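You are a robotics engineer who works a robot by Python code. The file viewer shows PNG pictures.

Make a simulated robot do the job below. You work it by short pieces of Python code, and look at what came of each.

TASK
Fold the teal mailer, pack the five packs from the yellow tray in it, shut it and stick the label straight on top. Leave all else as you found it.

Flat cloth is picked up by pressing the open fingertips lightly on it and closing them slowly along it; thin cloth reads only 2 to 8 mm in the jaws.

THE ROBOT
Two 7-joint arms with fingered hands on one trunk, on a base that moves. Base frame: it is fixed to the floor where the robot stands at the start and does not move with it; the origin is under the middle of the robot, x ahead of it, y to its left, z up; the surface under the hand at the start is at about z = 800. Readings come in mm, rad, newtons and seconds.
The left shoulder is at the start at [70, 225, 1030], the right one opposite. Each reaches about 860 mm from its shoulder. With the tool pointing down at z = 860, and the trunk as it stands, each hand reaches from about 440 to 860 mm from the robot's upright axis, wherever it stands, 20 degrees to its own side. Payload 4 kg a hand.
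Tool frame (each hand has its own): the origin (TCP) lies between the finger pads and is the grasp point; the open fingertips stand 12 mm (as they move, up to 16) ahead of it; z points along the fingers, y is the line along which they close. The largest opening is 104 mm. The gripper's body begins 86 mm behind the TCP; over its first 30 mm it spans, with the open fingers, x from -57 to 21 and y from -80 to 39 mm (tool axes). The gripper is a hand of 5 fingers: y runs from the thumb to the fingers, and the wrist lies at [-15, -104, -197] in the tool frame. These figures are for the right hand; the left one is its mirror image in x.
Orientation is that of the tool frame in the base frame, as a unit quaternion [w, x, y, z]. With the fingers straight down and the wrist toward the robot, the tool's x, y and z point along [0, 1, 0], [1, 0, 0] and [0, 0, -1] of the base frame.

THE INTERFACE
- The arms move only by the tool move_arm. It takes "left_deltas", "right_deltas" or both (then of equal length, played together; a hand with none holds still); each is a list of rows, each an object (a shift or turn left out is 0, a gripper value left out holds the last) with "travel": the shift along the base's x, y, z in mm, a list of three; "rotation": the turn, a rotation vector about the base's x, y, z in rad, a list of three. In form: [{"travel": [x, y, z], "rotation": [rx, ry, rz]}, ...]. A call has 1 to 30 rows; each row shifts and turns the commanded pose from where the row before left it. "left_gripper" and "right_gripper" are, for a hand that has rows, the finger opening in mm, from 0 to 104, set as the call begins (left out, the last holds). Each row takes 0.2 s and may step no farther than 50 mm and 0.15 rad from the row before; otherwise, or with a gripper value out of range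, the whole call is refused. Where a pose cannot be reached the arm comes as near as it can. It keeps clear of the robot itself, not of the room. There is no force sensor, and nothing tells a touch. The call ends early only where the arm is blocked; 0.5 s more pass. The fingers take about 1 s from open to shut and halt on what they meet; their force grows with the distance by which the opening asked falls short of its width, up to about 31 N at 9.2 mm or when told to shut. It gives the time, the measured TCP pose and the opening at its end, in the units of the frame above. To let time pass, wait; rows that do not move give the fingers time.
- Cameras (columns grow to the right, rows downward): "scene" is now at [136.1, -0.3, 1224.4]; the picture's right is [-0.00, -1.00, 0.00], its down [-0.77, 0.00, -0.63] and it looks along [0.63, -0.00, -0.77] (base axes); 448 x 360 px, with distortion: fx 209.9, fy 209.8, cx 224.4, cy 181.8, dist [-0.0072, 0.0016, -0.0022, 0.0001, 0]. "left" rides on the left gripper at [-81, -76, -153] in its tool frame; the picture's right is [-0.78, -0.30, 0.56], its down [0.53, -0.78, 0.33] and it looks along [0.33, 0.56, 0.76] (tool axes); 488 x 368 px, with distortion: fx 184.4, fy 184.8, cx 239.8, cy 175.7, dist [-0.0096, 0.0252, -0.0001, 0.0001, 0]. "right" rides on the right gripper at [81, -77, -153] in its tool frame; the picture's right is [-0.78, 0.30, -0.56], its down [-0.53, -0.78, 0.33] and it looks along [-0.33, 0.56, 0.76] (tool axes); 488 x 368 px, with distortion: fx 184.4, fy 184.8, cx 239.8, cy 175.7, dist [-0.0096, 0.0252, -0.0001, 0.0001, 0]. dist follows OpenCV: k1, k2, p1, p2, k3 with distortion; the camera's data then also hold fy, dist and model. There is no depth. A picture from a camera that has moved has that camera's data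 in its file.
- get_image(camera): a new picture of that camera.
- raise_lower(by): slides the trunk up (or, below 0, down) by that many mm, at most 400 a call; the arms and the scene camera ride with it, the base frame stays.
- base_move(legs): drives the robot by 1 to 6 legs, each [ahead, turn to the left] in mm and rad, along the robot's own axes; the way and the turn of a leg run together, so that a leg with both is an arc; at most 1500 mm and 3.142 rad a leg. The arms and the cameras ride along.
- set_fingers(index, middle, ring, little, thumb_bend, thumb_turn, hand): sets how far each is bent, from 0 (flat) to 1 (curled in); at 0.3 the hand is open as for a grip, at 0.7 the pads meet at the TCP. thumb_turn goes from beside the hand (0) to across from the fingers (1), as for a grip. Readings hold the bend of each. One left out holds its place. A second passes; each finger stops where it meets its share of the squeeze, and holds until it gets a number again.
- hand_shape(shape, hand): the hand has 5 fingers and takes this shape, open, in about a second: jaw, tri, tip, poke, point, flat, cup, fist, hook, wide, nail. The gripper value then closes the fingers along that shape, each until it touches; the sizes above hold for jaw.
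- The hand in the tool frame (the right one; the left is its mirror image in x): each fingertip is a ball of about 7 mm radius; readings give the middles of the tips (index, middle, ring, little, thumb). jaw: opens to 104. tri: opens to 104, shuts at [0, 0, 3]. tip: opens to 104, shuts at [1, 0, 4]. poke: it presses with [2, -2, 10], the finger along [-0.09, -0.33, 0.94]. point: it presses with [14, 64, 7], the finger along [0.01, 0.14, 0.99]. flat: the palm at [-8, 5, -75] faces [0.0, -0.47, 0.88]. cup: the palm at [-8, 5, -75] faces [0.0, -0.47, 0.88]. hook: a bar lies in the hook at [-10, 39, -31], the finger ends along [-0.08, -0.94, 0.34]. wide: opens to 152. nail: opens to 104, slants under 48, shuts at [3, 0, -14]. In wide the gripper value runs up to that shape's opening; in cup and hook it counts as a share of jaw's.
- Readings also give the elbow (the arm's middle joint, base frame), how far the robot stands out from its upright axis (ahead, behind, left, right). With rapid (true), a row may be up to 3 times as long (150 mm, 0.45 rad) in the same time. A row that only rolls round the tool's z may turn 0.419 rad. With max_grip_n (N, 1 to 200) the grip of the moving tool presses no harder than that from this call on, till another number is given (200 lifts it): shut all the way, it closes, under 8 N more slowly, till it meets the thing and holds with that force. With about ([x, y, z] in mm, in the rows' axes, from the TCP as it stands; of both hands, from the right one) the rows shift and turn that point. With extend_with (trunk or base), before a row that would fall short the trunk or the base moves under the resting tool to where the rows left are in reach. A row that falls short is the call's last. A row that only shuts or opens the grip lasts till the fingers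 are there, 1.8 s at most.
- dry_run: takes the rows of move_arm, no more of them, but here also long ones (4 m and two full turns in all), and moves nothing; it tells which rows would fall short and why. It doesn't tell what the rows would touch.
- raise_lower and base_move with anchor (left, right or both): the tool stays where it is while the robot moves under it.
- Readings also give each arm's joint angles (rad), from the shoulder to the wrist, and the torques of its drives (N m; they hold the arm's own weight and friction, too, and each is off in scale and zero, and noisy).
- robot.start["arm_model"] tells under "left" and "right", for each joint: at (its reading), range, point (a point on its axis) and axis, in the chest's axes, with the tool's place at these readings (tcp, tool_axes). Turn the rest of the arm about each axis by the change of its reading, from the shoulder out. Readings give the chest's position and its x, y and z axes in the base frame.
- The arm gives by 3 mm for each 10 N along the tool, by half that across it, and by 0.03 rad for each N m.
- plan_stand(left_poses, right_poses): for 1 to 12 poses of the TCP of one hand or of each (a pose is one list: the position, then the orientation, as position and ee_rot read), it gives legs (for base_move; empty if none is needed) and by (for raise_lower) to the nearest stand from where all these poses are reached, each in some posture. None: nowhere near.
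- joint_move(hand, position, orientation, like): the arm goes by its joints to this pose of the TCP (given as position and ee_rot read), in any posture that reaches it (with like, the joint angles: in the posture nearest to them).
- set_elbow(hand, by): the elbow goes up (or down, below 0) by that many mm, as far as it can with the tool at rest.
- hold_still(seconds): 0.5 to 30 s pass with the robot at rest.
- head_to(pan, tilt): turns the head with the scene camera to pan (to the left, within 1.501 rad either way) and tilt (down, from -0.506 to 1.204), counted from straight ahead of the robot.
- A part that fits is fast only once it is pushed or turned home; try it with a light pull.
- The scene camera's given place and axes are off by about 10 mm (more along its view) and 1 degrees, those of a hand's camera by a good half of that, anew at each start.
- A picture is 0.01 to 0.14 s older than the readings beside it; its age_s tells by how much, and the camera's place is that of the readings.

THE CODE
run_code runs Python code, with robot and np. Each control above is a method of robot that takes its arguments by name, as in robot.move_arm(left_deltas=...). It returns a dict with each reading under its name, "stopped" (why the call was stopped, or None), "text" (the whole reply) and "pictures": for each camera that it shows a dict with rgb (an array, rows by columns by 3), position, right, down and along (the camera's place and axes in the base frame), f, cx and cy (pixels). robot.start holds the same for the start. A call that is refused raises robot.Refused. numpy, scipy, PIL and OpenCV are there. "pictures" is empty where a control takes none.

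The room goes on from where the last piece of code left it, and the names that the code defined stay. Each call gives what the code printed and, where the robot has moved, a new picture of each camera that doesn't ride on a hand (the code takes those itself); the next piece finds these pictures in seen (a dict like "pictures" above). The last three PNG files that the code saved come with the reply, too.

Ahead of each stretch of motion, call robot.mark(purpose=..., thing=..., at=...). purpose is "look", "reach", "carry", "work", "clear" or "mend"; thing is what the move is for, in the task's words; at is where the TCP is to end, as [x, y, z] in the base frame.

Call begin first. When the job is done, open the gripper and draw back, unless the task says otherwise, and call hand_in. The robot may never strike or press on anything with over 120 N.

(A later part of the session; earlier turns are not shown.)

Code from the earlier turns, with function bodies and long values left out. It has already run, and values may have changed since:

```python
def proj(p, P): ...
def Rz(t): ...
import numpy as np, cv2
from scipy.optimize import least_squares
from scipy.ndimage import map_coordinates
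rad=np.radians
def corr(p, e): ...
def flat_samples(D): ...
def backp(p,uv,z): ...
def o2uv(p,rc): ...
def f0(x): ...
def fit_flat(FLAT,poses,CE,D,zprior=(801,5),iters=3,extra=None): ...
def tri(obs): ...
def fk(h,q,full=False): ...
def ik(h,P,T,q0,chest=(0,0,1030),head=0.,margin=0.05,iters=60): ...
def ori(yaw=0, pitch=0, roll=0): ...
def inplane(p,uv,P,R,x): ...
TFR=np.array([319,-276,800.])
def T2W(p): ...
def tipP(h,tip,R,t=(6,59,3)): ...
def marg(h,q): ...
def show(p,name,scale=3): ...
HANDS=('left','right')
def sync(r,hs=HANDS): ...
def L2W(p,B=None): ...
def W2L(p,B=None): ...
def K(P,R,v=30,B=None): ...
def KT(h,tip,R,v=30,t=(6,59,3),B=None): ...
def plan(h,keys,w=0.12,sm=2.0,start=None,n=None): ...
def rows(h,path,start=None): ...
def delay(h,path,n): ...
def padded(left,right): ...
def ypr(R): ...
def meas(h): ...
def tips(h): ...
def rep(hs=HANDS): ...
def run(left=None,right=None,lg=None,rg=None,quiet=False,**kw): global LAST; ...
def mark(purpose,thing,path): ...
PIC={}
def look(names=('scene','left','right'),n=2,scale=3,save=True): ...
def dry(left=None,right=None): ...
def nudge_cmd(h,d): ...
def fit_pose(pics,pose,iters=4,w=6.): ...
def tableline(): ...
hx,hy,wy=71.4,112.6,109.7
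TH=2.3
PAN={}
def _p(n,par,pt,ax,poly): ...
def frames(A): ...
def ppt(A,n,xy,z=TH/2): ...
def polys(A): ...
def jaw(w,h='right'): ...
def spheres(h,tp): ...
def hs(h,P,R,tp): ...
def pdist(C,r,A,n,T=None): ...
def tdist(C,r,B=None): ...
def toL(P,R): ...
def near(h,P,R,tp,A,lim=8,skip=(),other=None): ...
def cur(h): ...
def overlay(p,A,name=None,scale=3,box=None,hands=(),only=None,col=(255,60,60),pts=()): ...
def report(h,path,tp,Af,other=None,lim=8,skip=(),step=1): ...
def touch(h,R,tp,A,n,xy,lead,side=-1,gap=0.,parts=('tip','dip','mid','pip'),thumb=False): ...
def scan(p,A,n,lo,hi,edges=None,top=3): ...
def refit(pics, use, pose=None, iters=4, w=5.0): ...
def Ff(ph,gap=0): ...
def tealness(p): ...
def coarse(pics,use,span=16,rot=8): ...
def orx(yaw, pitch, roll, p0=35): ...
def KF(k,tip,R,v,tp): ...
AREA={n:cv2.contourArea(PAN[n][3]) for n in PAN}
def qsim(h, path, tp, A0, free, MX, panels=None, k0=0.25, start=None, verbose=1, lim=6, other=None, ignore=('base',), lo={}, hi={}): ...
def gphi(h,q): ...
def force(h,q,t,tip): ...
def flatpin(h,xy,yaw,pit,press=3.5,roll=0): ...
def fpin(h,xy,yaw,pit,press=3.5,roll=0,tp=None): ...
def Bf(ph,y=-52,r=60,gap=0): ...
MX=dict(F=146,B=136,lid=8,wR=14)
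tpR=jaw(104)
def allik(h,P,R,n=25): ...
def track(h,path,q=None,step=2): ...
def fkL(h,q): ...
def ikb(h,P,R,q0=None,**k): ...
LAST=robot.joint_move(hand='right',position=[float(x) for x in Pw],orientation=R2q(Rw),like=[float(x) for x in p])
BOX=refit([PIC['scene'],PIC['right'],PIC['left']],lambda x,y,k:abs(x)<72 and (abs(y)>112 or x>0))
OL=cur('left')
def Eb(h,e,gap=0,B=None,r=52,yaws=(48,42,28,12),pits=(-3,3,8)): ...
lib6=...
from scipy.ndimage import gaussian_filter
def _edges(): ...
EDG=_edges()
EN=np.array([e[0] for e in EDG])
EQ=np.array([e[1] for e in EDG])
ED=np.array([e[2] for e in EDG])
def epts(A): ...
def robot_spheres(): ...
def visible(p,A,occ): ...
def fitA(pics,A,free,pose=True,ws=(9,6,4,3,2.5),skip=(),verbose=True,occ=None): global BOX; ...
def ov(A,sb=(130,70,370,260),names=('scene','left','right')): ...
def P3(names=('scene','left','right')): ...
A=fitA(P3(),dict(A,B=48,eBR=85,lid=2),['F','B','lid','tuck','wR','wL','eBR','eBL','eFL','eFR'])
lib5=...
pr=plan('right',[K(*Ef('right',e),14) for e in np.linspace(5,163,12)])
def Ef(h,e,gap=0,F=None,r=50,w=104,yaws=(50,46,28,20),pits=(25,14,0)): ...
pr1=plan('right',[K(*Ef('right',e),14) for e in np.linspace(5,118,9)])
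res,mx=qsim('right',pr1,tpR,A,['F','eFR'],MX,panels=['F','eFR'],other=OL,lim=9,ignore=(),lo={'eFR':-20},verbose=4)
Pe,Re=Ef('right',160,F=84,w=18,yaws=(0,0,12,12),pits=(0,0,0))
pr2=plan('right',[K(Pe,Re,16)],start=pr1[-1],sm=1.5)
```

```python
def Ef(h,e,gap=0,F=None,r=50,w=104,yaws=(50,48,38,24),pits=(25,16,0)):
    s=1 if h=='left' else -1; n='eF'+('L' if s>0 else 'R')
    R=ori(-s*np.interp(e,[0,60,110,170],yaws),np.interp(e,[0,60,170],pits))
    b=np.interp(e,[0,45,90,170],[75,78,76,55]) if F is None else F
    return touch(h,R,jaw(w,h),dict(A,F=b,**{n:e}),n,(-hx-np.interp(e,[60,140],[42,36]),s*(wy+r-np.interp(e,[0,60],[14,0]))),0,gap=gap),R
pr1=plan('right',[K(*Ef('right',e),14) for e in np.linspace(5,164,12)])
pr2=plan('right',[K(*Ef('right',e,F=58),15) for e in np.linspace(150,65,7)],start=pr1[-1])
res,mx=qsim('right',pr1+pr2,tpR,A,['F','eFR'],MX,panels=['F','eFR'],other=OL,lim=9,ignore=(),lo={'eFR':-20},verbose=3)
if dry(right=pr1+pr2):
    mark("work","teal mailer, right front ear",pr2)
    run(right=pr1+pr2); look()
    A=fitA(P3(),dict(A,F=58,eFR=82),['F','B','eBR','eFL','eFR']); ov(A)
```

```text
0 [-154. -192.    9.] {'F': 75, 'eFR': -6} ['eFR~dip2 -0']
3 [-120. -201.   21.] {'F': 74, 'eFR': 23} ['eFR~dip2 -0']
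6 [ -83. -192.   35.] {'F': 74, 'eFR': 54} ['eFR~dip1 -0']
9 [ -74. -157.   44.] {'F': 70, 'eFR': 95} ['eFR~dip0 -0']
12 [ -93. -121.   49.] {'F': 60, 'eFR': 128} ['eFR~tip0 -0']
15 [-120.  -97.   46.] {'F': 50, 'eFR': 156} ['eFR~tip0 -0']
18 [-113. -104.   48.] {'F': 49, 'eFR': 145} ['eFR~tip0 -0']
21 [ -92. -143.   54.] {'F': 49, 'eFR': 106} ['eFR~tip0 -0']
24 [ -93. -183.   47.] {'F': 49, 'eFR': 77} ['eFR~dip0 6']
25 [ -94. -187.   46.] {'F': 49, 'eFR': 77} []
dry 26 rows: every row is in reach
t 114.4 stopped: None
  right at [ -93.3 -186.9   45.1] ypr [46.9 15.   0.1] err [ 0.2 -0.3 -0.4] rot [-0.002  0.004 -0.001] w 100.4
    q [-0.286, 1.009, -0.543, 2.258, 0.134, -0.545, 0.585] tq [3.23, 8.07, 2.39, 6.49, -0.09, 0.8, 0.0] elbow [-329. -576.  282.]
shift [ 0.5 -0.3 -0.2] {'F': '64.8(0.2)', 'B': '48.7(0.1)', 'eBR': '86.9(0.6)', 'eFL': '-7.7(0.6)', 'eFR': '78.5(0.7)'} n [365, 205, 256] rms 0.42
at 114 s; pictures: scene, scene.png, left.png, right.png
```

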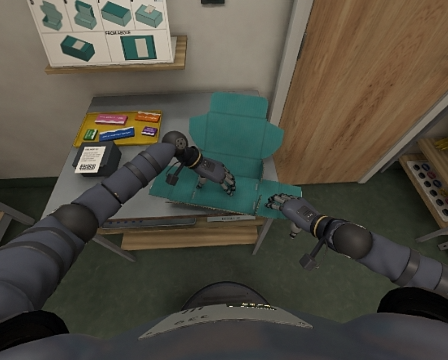

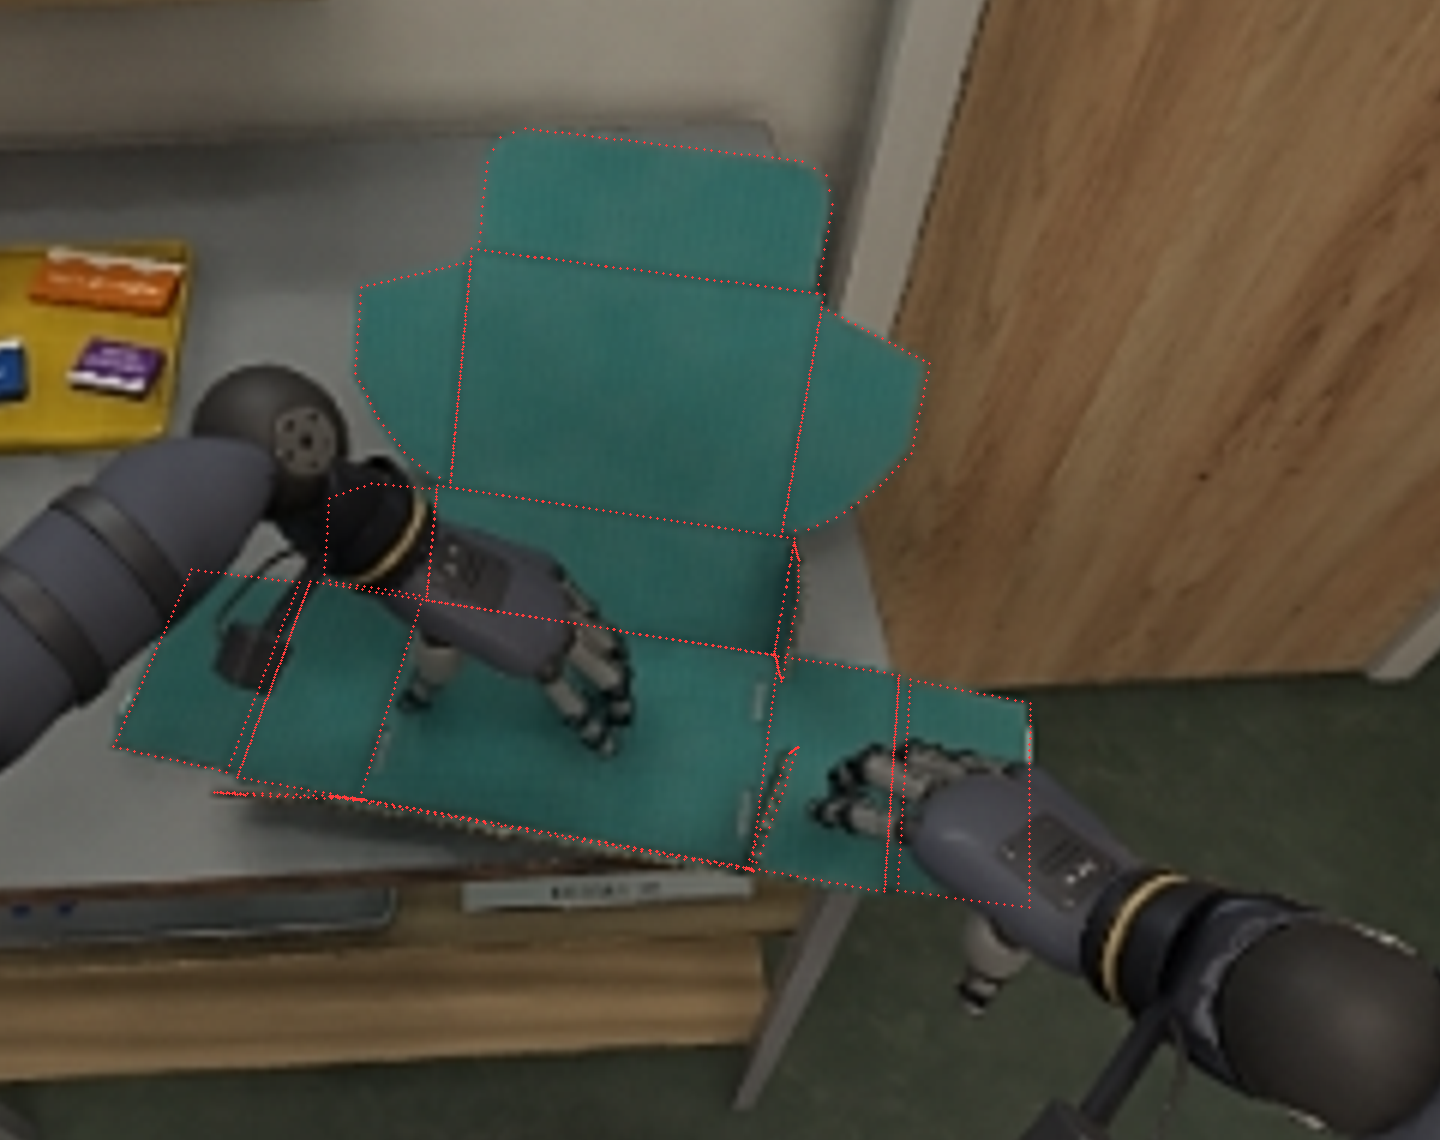

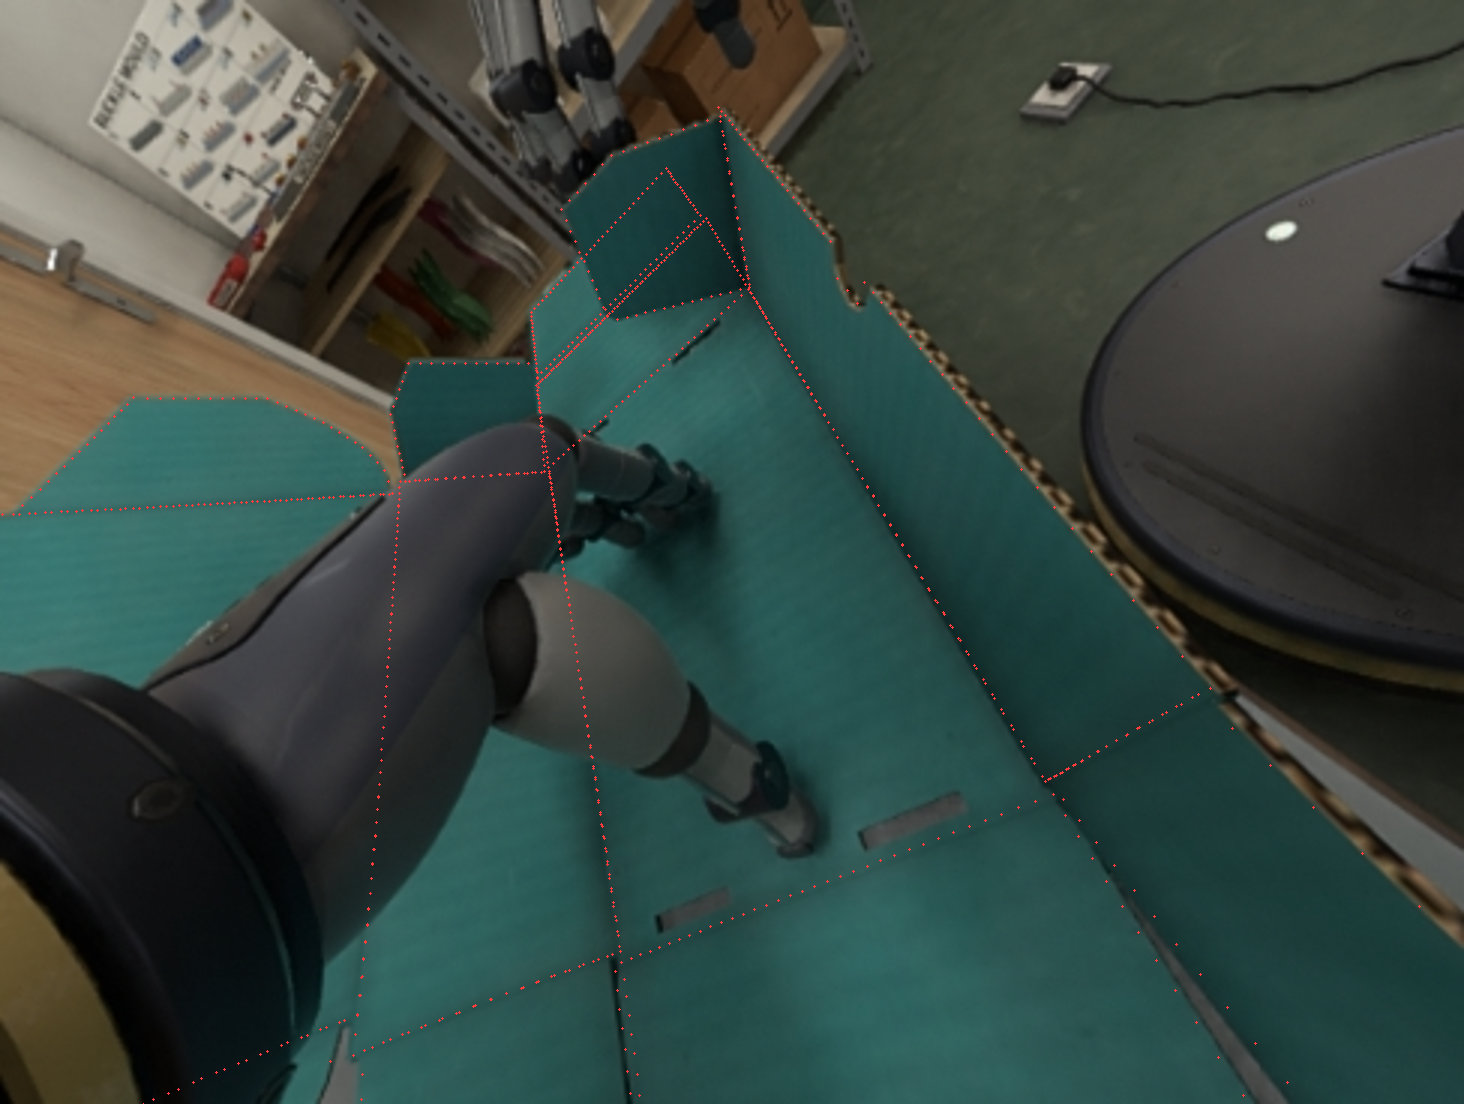

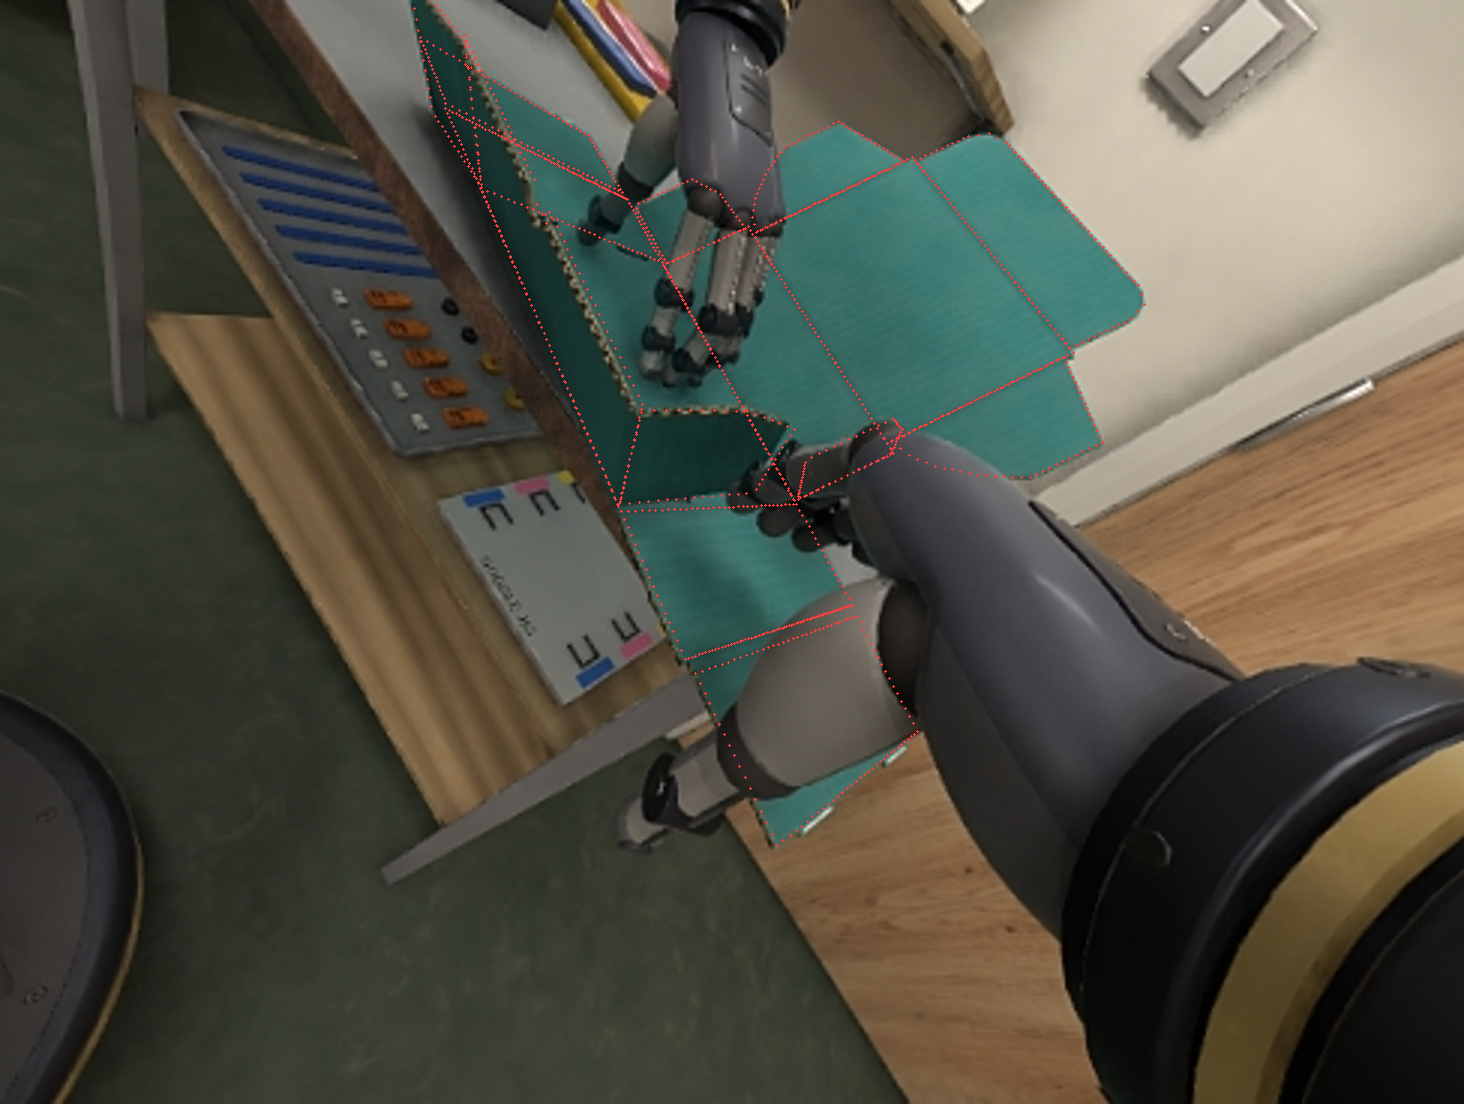

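```python
import os,glob
import inspect
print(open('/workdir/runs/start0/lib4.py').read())
look()
```

```text
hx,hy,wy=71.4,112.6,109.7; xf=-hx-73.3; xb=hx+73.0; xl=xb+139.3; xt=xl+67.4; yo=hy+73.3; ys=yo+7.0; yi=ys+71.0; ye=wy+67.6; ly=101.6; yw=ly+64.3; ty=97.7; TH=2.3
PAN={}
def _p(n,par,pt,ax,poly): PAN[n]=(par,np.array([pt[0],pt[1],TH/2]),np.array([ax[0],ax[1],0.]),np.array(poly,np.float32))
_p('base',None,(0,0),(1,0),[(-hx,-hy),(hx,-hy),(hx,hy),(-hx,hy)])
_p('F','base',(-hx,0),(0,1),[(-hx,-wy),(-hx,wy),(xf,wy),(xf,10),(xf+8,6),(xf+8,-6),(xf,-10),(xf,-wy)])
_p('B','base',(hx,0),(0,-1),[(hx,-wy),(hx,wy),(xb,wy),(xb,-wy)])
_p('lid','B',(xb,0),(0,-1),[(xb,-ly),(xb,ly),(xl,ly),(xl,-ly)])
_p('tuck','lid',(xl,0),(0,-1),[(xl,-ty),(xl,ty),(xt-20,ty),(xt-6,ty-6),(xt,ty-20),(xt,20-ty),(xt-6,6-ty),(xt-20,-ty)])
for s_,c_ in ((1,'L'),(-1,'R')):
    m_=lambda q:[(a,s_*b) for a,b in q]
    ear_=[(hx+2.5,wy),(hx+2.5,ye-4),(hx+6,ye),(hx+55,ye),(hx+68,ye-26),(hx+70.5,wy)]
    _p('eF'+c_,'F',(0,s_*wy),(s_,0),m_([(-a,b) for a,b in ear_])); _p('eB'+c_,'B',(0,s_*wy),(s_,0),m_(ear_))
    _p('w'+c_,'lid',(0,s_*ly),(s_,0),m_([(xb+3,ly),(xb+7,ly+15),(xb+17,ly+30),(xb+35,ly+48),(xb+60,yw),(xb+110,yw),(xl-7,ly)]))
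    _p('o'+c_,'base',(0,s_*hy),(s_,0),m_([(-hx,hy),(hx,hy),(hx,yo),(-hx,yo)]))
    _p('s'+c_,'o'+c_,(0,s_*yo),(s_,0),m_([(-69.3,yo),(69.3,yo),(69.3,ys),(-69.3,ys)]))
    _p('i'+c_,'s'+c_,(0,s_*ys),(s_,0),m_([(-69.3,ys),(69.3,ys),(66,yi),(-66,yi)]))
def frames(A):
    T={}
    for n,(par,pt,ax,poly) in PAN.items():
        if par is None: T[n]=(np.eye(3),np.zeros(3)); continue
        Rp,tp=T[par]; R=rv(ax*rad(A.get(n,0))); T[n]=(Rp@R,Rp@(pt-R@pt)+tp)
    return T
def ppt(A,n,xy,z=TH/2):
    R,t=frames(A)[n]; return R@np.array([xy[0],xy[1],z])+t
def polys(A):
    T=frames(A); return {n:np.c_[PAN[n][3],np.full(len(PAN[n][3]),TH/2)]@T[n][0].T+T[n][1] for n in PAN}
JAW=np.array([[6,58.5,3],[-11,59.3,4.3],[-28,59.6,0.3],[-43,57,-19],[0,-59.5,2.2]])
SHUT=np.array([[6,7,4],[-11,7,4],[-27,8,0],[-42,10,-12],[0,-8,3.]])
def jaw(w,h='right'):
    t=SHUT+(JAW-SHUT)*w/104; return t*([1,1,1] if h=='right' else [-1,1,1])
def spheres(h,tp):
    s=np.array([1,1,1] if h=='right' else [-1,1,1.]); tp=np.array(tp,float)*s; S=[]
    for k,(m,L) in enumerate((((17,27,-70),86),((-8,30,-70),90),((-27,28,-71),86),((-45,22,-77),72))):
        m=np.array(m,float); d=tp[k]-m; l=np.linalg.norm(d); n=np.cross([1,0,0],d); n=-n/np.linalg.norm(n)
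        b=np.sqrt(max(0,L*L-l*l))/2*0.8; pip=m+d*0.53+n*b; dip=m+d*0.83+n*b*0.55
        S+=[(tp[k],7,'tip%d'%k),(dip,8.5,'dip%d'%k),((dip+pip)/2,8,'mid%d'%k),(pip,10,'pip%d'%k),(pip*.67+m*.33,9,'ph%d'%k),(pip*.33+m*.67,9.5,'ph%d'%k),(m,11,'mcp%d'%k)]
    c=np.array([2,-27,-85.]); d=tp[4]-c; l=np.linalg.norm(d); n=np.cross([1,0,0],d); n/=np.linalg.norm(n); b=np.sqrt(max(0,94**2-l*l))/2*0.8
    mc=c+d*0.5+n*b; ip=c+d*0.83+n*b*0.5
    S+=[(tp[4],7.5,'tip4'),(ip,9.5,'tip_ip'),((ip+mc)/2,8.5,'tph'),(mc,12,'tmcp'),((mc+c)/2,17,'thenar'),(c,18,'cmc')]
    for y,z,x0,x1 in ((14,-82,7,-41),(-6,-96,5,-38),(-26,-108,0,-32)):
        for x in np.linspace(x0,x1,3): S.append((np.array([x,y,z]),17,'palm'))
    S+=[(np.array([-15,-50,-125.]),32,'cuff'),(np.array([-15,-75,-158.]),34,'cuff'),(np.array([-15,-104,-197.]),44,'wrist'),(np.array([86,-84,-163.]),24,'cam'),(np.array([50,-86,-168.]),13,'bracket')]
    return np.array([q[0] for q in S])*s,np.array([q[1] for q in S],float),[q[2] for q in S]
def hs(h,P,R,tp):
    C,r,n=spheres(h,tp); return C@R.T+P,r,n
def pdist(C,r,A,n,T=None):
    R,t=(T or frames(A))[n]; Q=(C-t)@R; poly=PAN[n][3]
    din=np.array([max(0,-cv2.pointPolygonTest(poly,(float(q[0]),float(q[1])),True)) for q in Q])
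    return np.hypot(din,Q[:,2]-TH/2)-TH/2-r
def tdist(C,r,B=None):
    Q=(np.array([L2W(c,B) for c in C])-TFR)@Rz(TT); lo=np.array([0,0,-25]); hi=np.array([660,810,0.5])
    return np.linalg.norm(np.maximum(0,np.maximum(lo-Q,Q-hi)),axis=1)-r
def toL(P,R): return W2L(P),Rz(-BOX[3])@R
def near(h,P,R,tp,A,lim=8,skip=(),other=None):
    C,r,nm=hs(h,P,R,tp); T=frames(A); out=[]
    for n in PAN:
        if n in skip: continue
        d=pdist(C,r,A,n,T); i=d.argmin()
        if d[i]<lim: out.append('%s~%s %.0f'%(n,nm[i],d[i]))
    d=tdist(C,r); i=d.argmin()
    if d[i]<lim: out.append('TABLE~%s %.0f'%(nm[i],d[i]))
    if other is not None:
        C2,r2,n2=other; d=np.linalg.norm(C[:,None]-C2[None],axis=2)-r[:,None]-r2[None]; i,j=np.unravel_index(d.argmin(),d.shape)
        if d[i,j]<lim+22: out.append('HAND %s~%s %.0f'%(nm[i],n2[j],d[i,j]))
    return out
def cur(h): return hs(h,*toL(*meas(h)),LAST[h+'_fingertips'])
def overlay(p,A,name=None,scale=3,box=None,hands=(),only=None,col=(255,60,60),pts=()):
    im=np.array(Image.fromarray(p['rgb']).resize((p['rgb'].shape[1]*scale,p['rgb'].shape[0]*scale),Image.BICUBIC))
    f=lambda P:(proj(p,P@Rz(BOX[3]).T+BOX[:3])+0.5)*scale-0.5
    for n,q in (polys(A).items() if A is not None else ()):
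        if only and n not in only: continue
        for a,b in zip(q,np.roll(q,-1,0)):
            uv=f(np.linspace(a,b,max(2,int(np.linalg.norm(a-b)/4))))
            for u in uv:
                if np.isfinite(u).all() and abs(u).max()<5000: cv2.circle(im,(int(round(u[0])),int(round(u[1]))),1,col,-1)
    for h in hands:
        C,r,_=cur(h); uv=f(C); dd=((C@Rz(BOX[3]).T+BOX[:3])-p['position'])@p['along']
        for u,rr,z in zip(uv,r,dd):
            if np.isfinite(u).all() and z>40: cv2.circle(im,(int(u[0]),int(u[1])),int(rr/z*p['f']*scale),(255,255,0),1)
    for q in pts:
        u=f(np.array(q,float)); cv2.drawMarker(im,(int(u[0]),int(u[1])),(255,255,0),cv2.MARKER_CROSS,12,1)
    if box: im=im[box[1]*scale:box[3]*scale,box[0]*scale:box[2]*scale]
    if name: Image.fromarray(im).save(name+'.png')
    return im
at 114 s; pictures: scene.png, left.png, right.png
```

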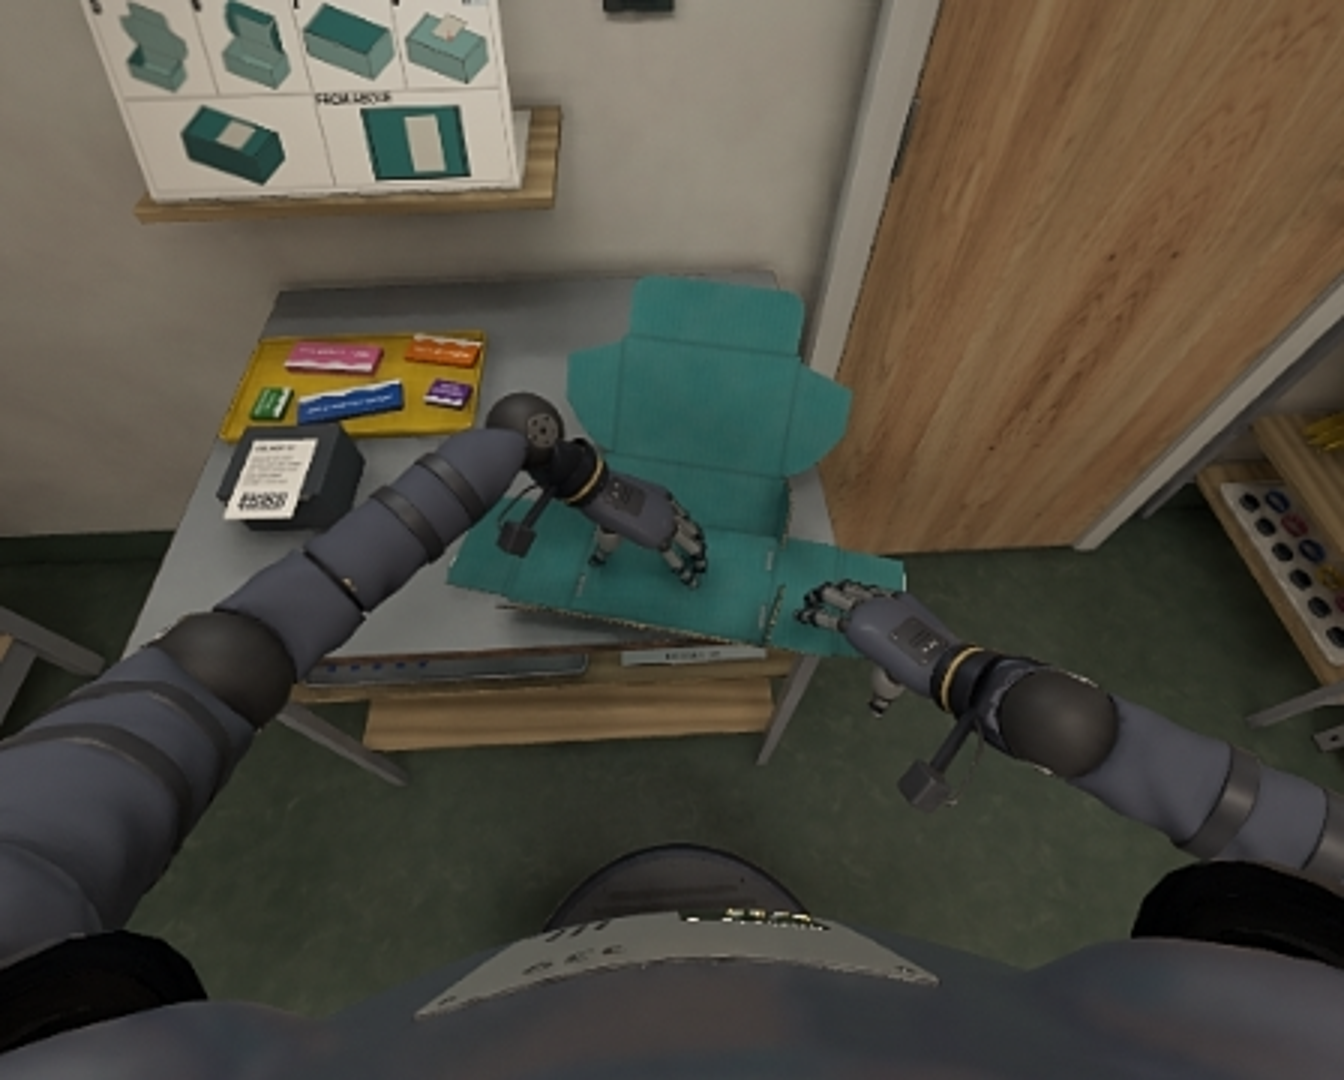

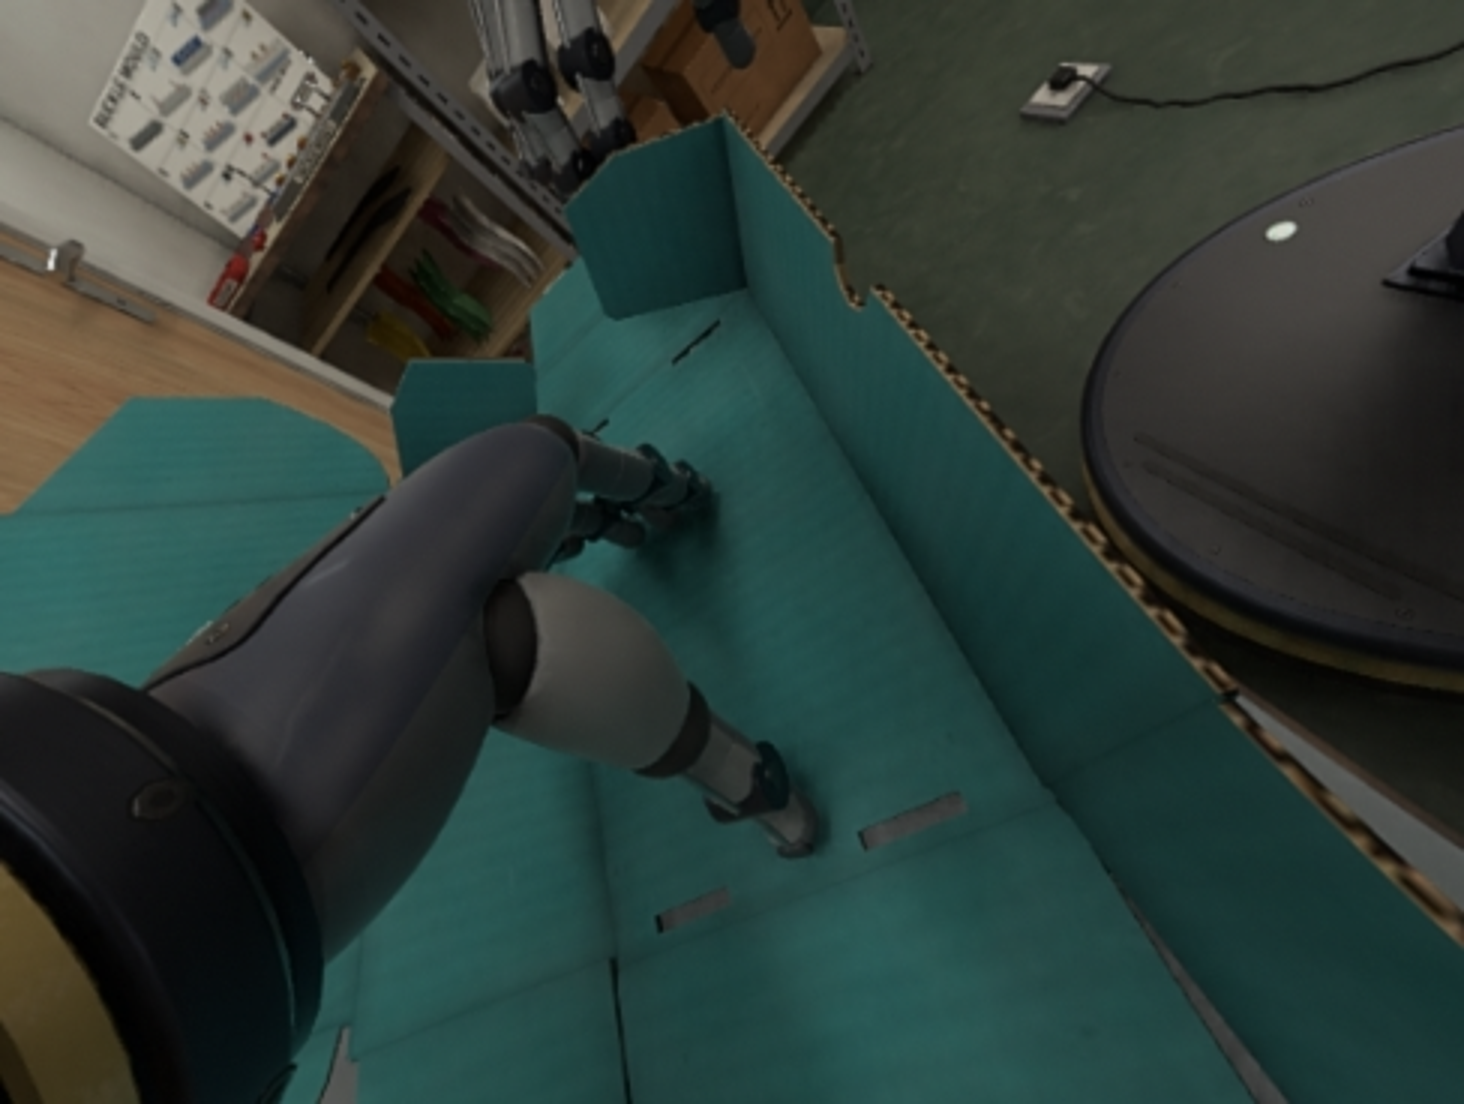

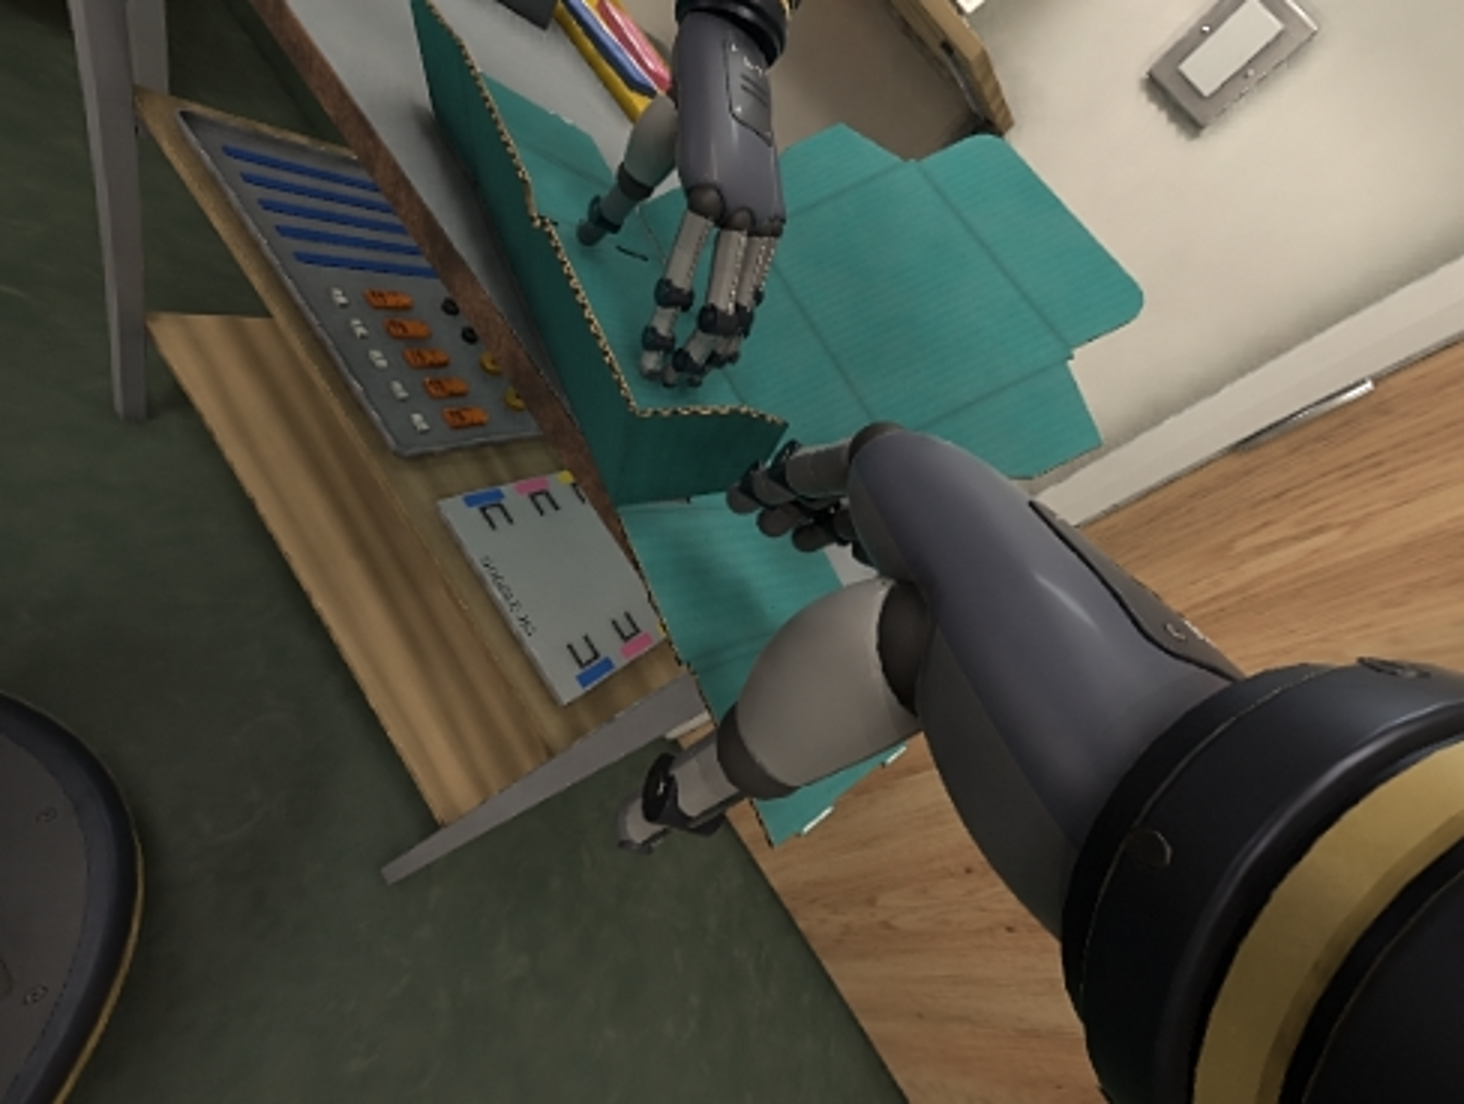

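```python
print([os.path.basename(f) for f in sorted(glob.glob('/workdir/runs/start0/*'))])
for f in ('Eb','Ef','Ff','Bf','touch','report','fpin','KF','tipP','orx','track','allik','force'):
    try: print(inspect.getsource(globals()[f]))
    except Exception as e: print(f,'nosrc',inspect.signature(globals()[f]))
print(A,BOX,MX)
for e in (0,45,90,135,163):
    for fn in (Eb,Ef):
        try:
            o=fn('left',e); print(fn.__name__,e,W2L(o[0]).round(),ypr(Rz(-BOX[3])@o[1]),o[2:])
        except Exception as ex: print(ex)
print(LAST['text'])
```

```text
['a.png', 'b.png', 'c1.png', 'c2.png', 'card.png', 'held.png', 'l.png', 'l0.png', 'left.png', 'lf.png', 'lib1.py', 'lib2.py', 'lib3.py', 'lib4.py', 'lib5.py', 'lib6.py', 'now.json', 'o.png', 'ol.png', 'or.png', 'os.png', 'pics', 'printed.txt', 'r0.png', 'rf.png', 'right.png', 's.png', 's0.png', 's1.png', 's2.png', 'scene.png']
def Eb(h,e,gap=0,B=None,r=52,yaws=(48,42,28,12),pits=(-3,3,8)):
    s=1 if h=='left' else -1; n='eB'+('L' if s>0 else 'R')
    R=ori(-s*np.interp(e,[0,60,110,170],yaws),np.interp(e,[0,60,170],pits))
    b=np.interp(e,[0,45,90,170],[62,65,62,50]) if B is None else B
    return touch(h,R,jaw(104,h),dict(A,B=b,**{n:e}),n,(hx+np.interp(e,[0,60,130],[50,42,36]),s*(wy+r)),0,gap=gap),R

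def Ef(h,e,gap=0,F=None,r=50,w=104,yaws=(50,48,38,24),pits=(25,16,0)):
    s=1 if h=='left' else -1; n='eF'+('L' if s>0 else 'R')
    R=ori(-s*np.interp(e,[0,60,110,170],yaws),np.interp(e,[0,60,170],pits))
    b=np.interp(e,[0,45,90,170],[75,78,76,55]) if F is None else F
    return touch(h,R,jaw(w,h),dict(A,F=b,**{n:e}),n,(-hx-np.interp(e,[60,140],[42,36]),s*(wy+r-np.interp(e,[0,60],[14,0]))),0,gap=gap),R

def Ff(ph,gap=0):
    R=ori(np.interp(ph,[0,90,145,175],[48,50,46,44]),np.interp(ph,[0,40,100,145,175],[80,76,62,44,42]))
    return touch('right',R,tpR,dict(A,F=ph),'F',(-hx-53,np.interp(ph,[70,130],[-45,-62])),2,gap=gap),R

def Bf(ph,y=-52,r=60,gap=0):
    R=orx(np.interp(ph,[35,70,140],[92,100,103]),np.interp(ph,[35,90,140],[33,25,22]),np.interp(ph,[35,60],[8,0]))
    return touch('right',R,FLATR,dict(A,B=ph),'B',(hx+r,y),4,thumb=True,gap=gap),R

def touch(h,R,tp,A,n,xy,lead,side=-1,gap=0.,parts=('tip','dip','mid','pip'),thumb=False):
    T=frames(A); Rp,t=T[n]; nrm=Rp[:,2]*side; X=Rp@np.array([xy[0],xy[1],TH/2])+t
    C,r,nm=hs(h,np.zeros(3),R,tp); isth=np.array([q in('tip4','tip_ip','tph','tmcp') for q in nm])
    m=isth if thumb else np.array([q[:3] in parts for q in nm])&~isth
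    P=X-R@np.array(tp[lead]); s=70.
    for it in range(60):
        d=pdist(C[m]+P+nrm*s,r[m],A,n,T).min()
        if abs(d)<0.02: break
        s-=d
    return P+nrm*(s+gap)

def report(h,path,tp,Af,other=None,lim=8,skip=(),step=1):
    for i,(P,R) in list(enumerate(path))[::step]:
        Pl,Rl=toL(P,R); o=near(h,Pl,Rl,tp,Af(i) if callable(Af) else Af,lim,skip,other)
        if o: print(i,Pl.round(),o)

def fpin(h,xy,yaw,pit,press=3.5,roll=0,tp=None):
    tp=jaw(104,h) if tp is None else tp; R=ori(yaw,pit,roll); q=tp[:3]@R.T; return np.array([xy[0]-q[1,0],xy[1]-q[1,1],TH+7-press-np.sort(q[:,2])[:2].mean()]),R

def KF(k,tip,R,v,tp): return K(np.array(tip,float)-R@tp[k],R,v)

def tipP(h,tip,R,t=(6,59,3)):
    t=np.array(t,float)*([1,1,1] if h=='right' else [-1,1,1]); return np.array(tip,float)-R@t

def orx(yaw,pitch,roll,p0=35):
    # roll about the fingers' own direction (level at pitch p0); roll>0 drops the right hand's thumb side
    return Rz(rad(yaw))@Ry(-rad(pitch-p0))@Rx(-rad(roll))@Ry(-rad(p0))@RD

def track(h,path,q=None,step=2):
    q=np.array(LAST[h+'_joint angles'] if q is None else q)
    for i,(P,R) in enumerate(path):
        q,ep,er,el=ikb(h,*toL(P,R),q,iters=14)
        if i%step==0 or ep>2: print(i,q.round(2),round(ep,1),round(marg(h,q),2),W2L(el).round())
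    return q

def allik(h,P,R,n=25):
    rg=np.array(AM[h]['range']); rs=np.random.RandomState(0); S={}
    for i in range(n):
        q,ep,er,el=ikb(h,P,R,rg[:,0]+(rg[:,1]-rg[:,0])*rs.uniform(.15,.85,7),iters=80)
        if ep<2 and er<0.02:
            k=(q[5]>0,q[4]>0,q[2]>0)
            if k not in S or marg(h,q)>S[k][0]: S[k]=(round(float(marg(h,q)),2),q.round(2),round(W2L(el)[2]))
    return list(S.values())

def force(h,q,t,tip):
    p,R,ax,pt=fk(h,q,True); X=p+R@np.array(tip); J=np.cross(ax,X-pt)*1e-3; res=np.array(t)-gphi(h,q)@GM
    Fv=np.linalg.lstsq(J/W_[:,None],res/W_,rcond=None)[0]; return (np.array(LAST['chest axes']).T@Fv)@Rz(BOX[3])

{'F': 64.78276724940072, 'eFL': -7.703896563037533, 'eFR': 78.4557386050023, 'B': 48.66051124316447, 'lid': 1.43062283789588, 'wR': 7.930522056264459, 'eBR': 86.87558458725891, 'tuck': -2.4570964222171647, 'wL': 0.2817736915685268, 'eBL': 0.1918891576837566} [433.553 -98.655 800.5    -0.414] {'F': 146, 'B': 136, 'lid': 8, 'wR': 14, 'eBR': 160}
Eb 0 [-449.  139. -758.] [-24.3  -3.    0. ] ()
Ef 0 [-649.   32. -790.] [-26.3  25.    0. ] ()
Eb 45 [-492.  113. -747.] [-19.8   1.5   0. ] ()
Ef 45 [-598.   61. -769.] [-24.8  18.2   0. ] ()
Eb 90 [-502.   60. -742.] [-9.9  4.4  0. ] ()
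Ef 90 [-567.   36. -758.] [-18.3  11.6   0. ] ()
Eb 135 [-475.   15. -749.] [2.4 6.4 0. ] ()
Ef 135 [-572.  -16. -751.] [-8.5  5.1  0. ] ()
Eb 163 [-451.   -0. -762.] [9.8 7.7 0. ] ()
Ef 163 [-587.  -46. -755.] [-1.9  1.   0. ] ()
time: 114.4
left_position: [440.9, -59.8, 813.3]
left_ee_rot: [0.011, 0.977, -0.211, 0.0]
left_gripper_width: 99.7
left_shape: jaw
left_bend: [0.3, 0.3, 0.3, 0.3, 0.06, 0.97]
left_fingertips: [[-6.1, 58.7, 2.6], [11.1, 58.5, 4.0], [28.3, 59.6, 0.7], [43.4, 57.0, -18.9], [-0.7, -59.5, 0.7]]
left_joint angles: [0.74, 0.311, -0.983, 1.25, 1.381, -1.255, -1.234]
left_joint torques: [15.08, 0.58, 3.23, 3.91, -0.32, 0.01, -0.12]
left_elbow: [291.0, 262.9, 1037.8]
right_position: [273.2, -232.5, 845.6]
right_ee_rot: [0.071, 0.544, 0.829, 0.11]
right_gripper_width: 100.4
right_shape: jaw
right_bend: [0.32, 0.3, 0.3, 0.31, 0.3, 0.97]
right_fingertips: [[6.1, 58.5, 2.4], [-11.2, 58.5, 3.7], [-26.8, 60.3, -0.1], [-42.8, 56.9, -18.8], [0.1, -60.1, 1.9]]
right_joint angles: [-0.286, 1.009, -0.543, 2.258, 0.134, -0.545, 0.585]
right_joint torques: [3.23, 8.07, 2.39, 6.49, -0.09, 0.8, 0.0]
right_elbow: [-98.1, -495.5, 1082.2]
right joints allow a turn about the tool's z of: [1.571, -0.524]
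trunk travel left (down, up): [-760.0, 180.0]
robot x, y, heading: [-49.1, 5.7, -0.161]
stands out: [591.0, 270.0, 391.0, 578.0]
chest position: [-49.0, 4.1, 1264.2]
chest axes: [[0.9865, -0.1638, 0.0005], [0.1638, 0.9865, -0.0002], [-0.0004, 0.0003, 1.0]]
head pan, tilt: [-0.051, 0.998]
at 114 s; pictures: none, as the robot has not moved
```

```python
A=fitA(P3(),A,['F','B','eBR','eFR','eFL','lid','wR','wL','tuck'])
def cen(n):
    M=cv2.moments(PAN[n][3]); return np.array([M['m10']/M['m00'],M['m01']/M['m00'],TH/2])
def com(A):
    T=frames(A); return sum(AREA[n]*(T[n][0]@cen(n)+T[n][1]) for n in PAN)/sum(AREA.values())
print('com',com(A).round(1),com(dict(A,B=90,F=90)).round(1),com(dict(A,B=85,F=85,oR=90,sR=90,iR=90,oL=90,sL=90,iL=90,eFL=90,eBL=90)).round(1))
print(BOX, 'corner',W2L(TFR).round(1), W2L(T2W([660,0,0])).round(1), W2L(T2W([0,810,0])).round(1))
for e in (0,20,45,70,90,110,135,150,163):
    P,R=Eb('left',e); print(e,P.round(),ypr(R),near('left',P,R,jaw(104,'left'),dict(A,B=np.interp(e,[0,45,90,170],[62,65,62,50]),eBL=e),8))
print(open('/workdir/runs/start0/now.json').read()[:600])
print(open('/workdir/runs/start0/printed.txt').read()[-300:])
```

```text
shift [-0.1  0.1  0. ] {'F': '64.9(0.2)', 'B': '48.8(0.7)', 'eBR': '86.9(0.6)', 'eFR': '78.3(0.8)', 'eFL': '-7.7(0.6)', 'lid': '1.3(1.1)', 'wR': '7.9(0.8)', 'wL': '-0.6(0.9)', 'tuck': '-2.7(0.9)'} n [364, 205, 254] rms 0.42
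com [55.9  1.4 48.9] [20.9  1.4 62. ] [25.4 -0.2 71.3]
[433.496 -98.564 800.5    -0.413] corner [ -33.6 -208.5   -0.5] [606.2 -46.5  -0.5] [-232.4  576.7   -0.5]
0 [ 78. 209.  42.] [-48.  -3.   0.] ['eBL~mid0 0']
20 [ 56. 211.  47.] [-46.  -1.  -0.] ['eBL~mid0 0']
45 [ 29. 202.  53.] [-43.5   1.5   0. ] ['eBL~dip0 0']
70 [  9. 182.  57.] [-39.2   3.5   0. ] ['eBL~dip0 0']
90 [ -1. 158.  59.] [-33.6   4.4   0. ] ['eBL~dip0 -0']
110 [ -2. 132.  58.] [-28.    5.3   0. ] ['eBL~tip0 -0']
135 [  5. 106.  51.] [-21.3   6.4   0. ] ['eBL~tip0 0']
150 [13. 92. 46.] [-17.3   7.1   0. ] ['eBL~tip0 -0']
163 [21. 82. 39.] [-13.9   7.7   0. ] ['eBL~tip0 0']
{"scene": "pics/234_scene"}

at 114 s; pictures: none, as the robot has not moved
```

```python
tpL=jaw(104,'left'); tp70=jaw(70,'right')
def Eb2(e,gap=0):
    return Eb('left',e,gap=gap,B=np.interp(e,[0,30,60,90,170],[49,56,61,60,50]))
P0,R0=Eb2(0,8); print(P0.round(),ypr(R0))
kl=[K((-10,42,30),ori(-90,0.5),14),K((-5,130,42),ori(-82,0),42),K((30,240,44),ori(-62,-2),42),K(P0+[-8,48,4],ori(-50,-3),32),K(P0,R0,18)]
pl=plan('left',kl)
kr=[K((-88,-185,90),ori(55,10),25),K((-60,-140,112),ori(72,4),35),K((-14,-52,108),ori(90,0.5),35),K((-10,-45,60),ori(90,0.5),28),K((-10,-45,20),ori(90,0.5),20),K((-10,-45,8.5),ori(90,0.5),6)]
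pr=plan('right',kr)
print(len(pl),len(pr))
d,n=padded(pl,pr)
for i in range(n):
    a=toL(*d['left'][i]); b=toL(*d['right'][i]); o=hs('right',*b,tp70)
    print(i,a[0].round(),near('left',*a,tpL,A,10,('base',),o),b[0].round(),near('right',*b,tp70,A,10,('base',)))
dry(pl,pr)
track('right',pr,step=3); track('left',pl,step=3)
```

```text
[ 97. 209.  21.] [-48.  -3.   0.]
14 15
0 [-9. 39. 12.] ['oL~tip4 7', 'TABLE~tip1 1'] [ -92. -186.   52.] []
1 [-10.  43.  21.] [] [ -90. -185.   70.] []
2 [-9. 61. 31.] [] [ -84. -179.   89.] []
3 [-7. 95. 37.] [] [ -75. -165.  100.] []
4 [ -2. 133.  41.] [] [ -64. -146.  107.] []
5 [  7. 169.  43.] [] [ -51. -122.  111.] []
6 [ 19. 205.  43.] [] [-35. -92. 110.] []
7 [ 35. 232.  41.] [] [-21. -65. 105.] []
8 [ 58. 248.  35.] [] [-13. -50.  88.] []
9 [ 80. 251.  28.] [] [-11. -46.  63.] []
10 [ 91. 242.  24.] ['TABLE~tip1 10'] [-10. -45.  41.] []
11 [ 94. 226.  23.] ['eBL~pip0 7', 'TABLE~tip1 8'] [-10. -45.  25.] []
12 [ 96. 214.  22.] ['eBL~pip0 3', 'TABLE~tip1 7'] [-10. -45.  15.] ['TABLE~tip1 4']
13 [ 97. 209.  21.] ['eBL~pip0 2', 'TABLE~tip1 7'] [-10. -45.  10.] ['TABLE~tip1 -1']
14 [ 97. 209.  21.] ['eBL~pip0 2', 'TABLE~tip1 7'] [-10. -45.   8.] ['TABLE~tip1 -2']
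dry 15 rows: every row is in reach
0 [-0.24  1.05 -0.58  2.28  0.16 -0.56  0.6 ] 0.0 0.23 [-315. -579.  292.]
3 [ 0.29  1.15 -0.86  2.3   0.74 -0.72  0.24] 0.0 0.22 [-234. -572.  324.]
6 [ 0.68  0.85 -1.02  2.02  1.14 -0.98 -0.23] 0.0 0.49 [-153. -492.  291.]
9 [ 0.75  0.65 -1.1   1.74  1.22 -0.98 -0.47] 0.0 0.77 [-128. -433.  269.]
12 [ 0.68  0.61 -1.11  1.63  1.2  -0.91 -0.57] 0.0 0.88 [-140. -423.  250.]
0 [ 0.76  0.33 -1.02  1.26  1.4  -1.24 -1.21] 0.0 0.73 [-273.  278.  241.]
3 [ 0.81  0.47 -1.04  1.34  1.49 -1.22 -1.16] 0.0 0.79 [-286.  321.  262.]
6 [ 0.82  0.61 -0.97  1.25  1.52 -1.16 -1.1 ] 0.0 0.85 [-307.  357.  281.]
9 [ 0.89  0.49 -0.93  0.93  1.45 -1.07 -1.03] 0.0 0.89 [-272.  331.  286.]
12 [ 0.89  0.42 -0.94  0.93  1.36 -1.02 -0.89] 0.0 0.82 [-261.  312.  279.]
at 114 s; pictures: scene
```

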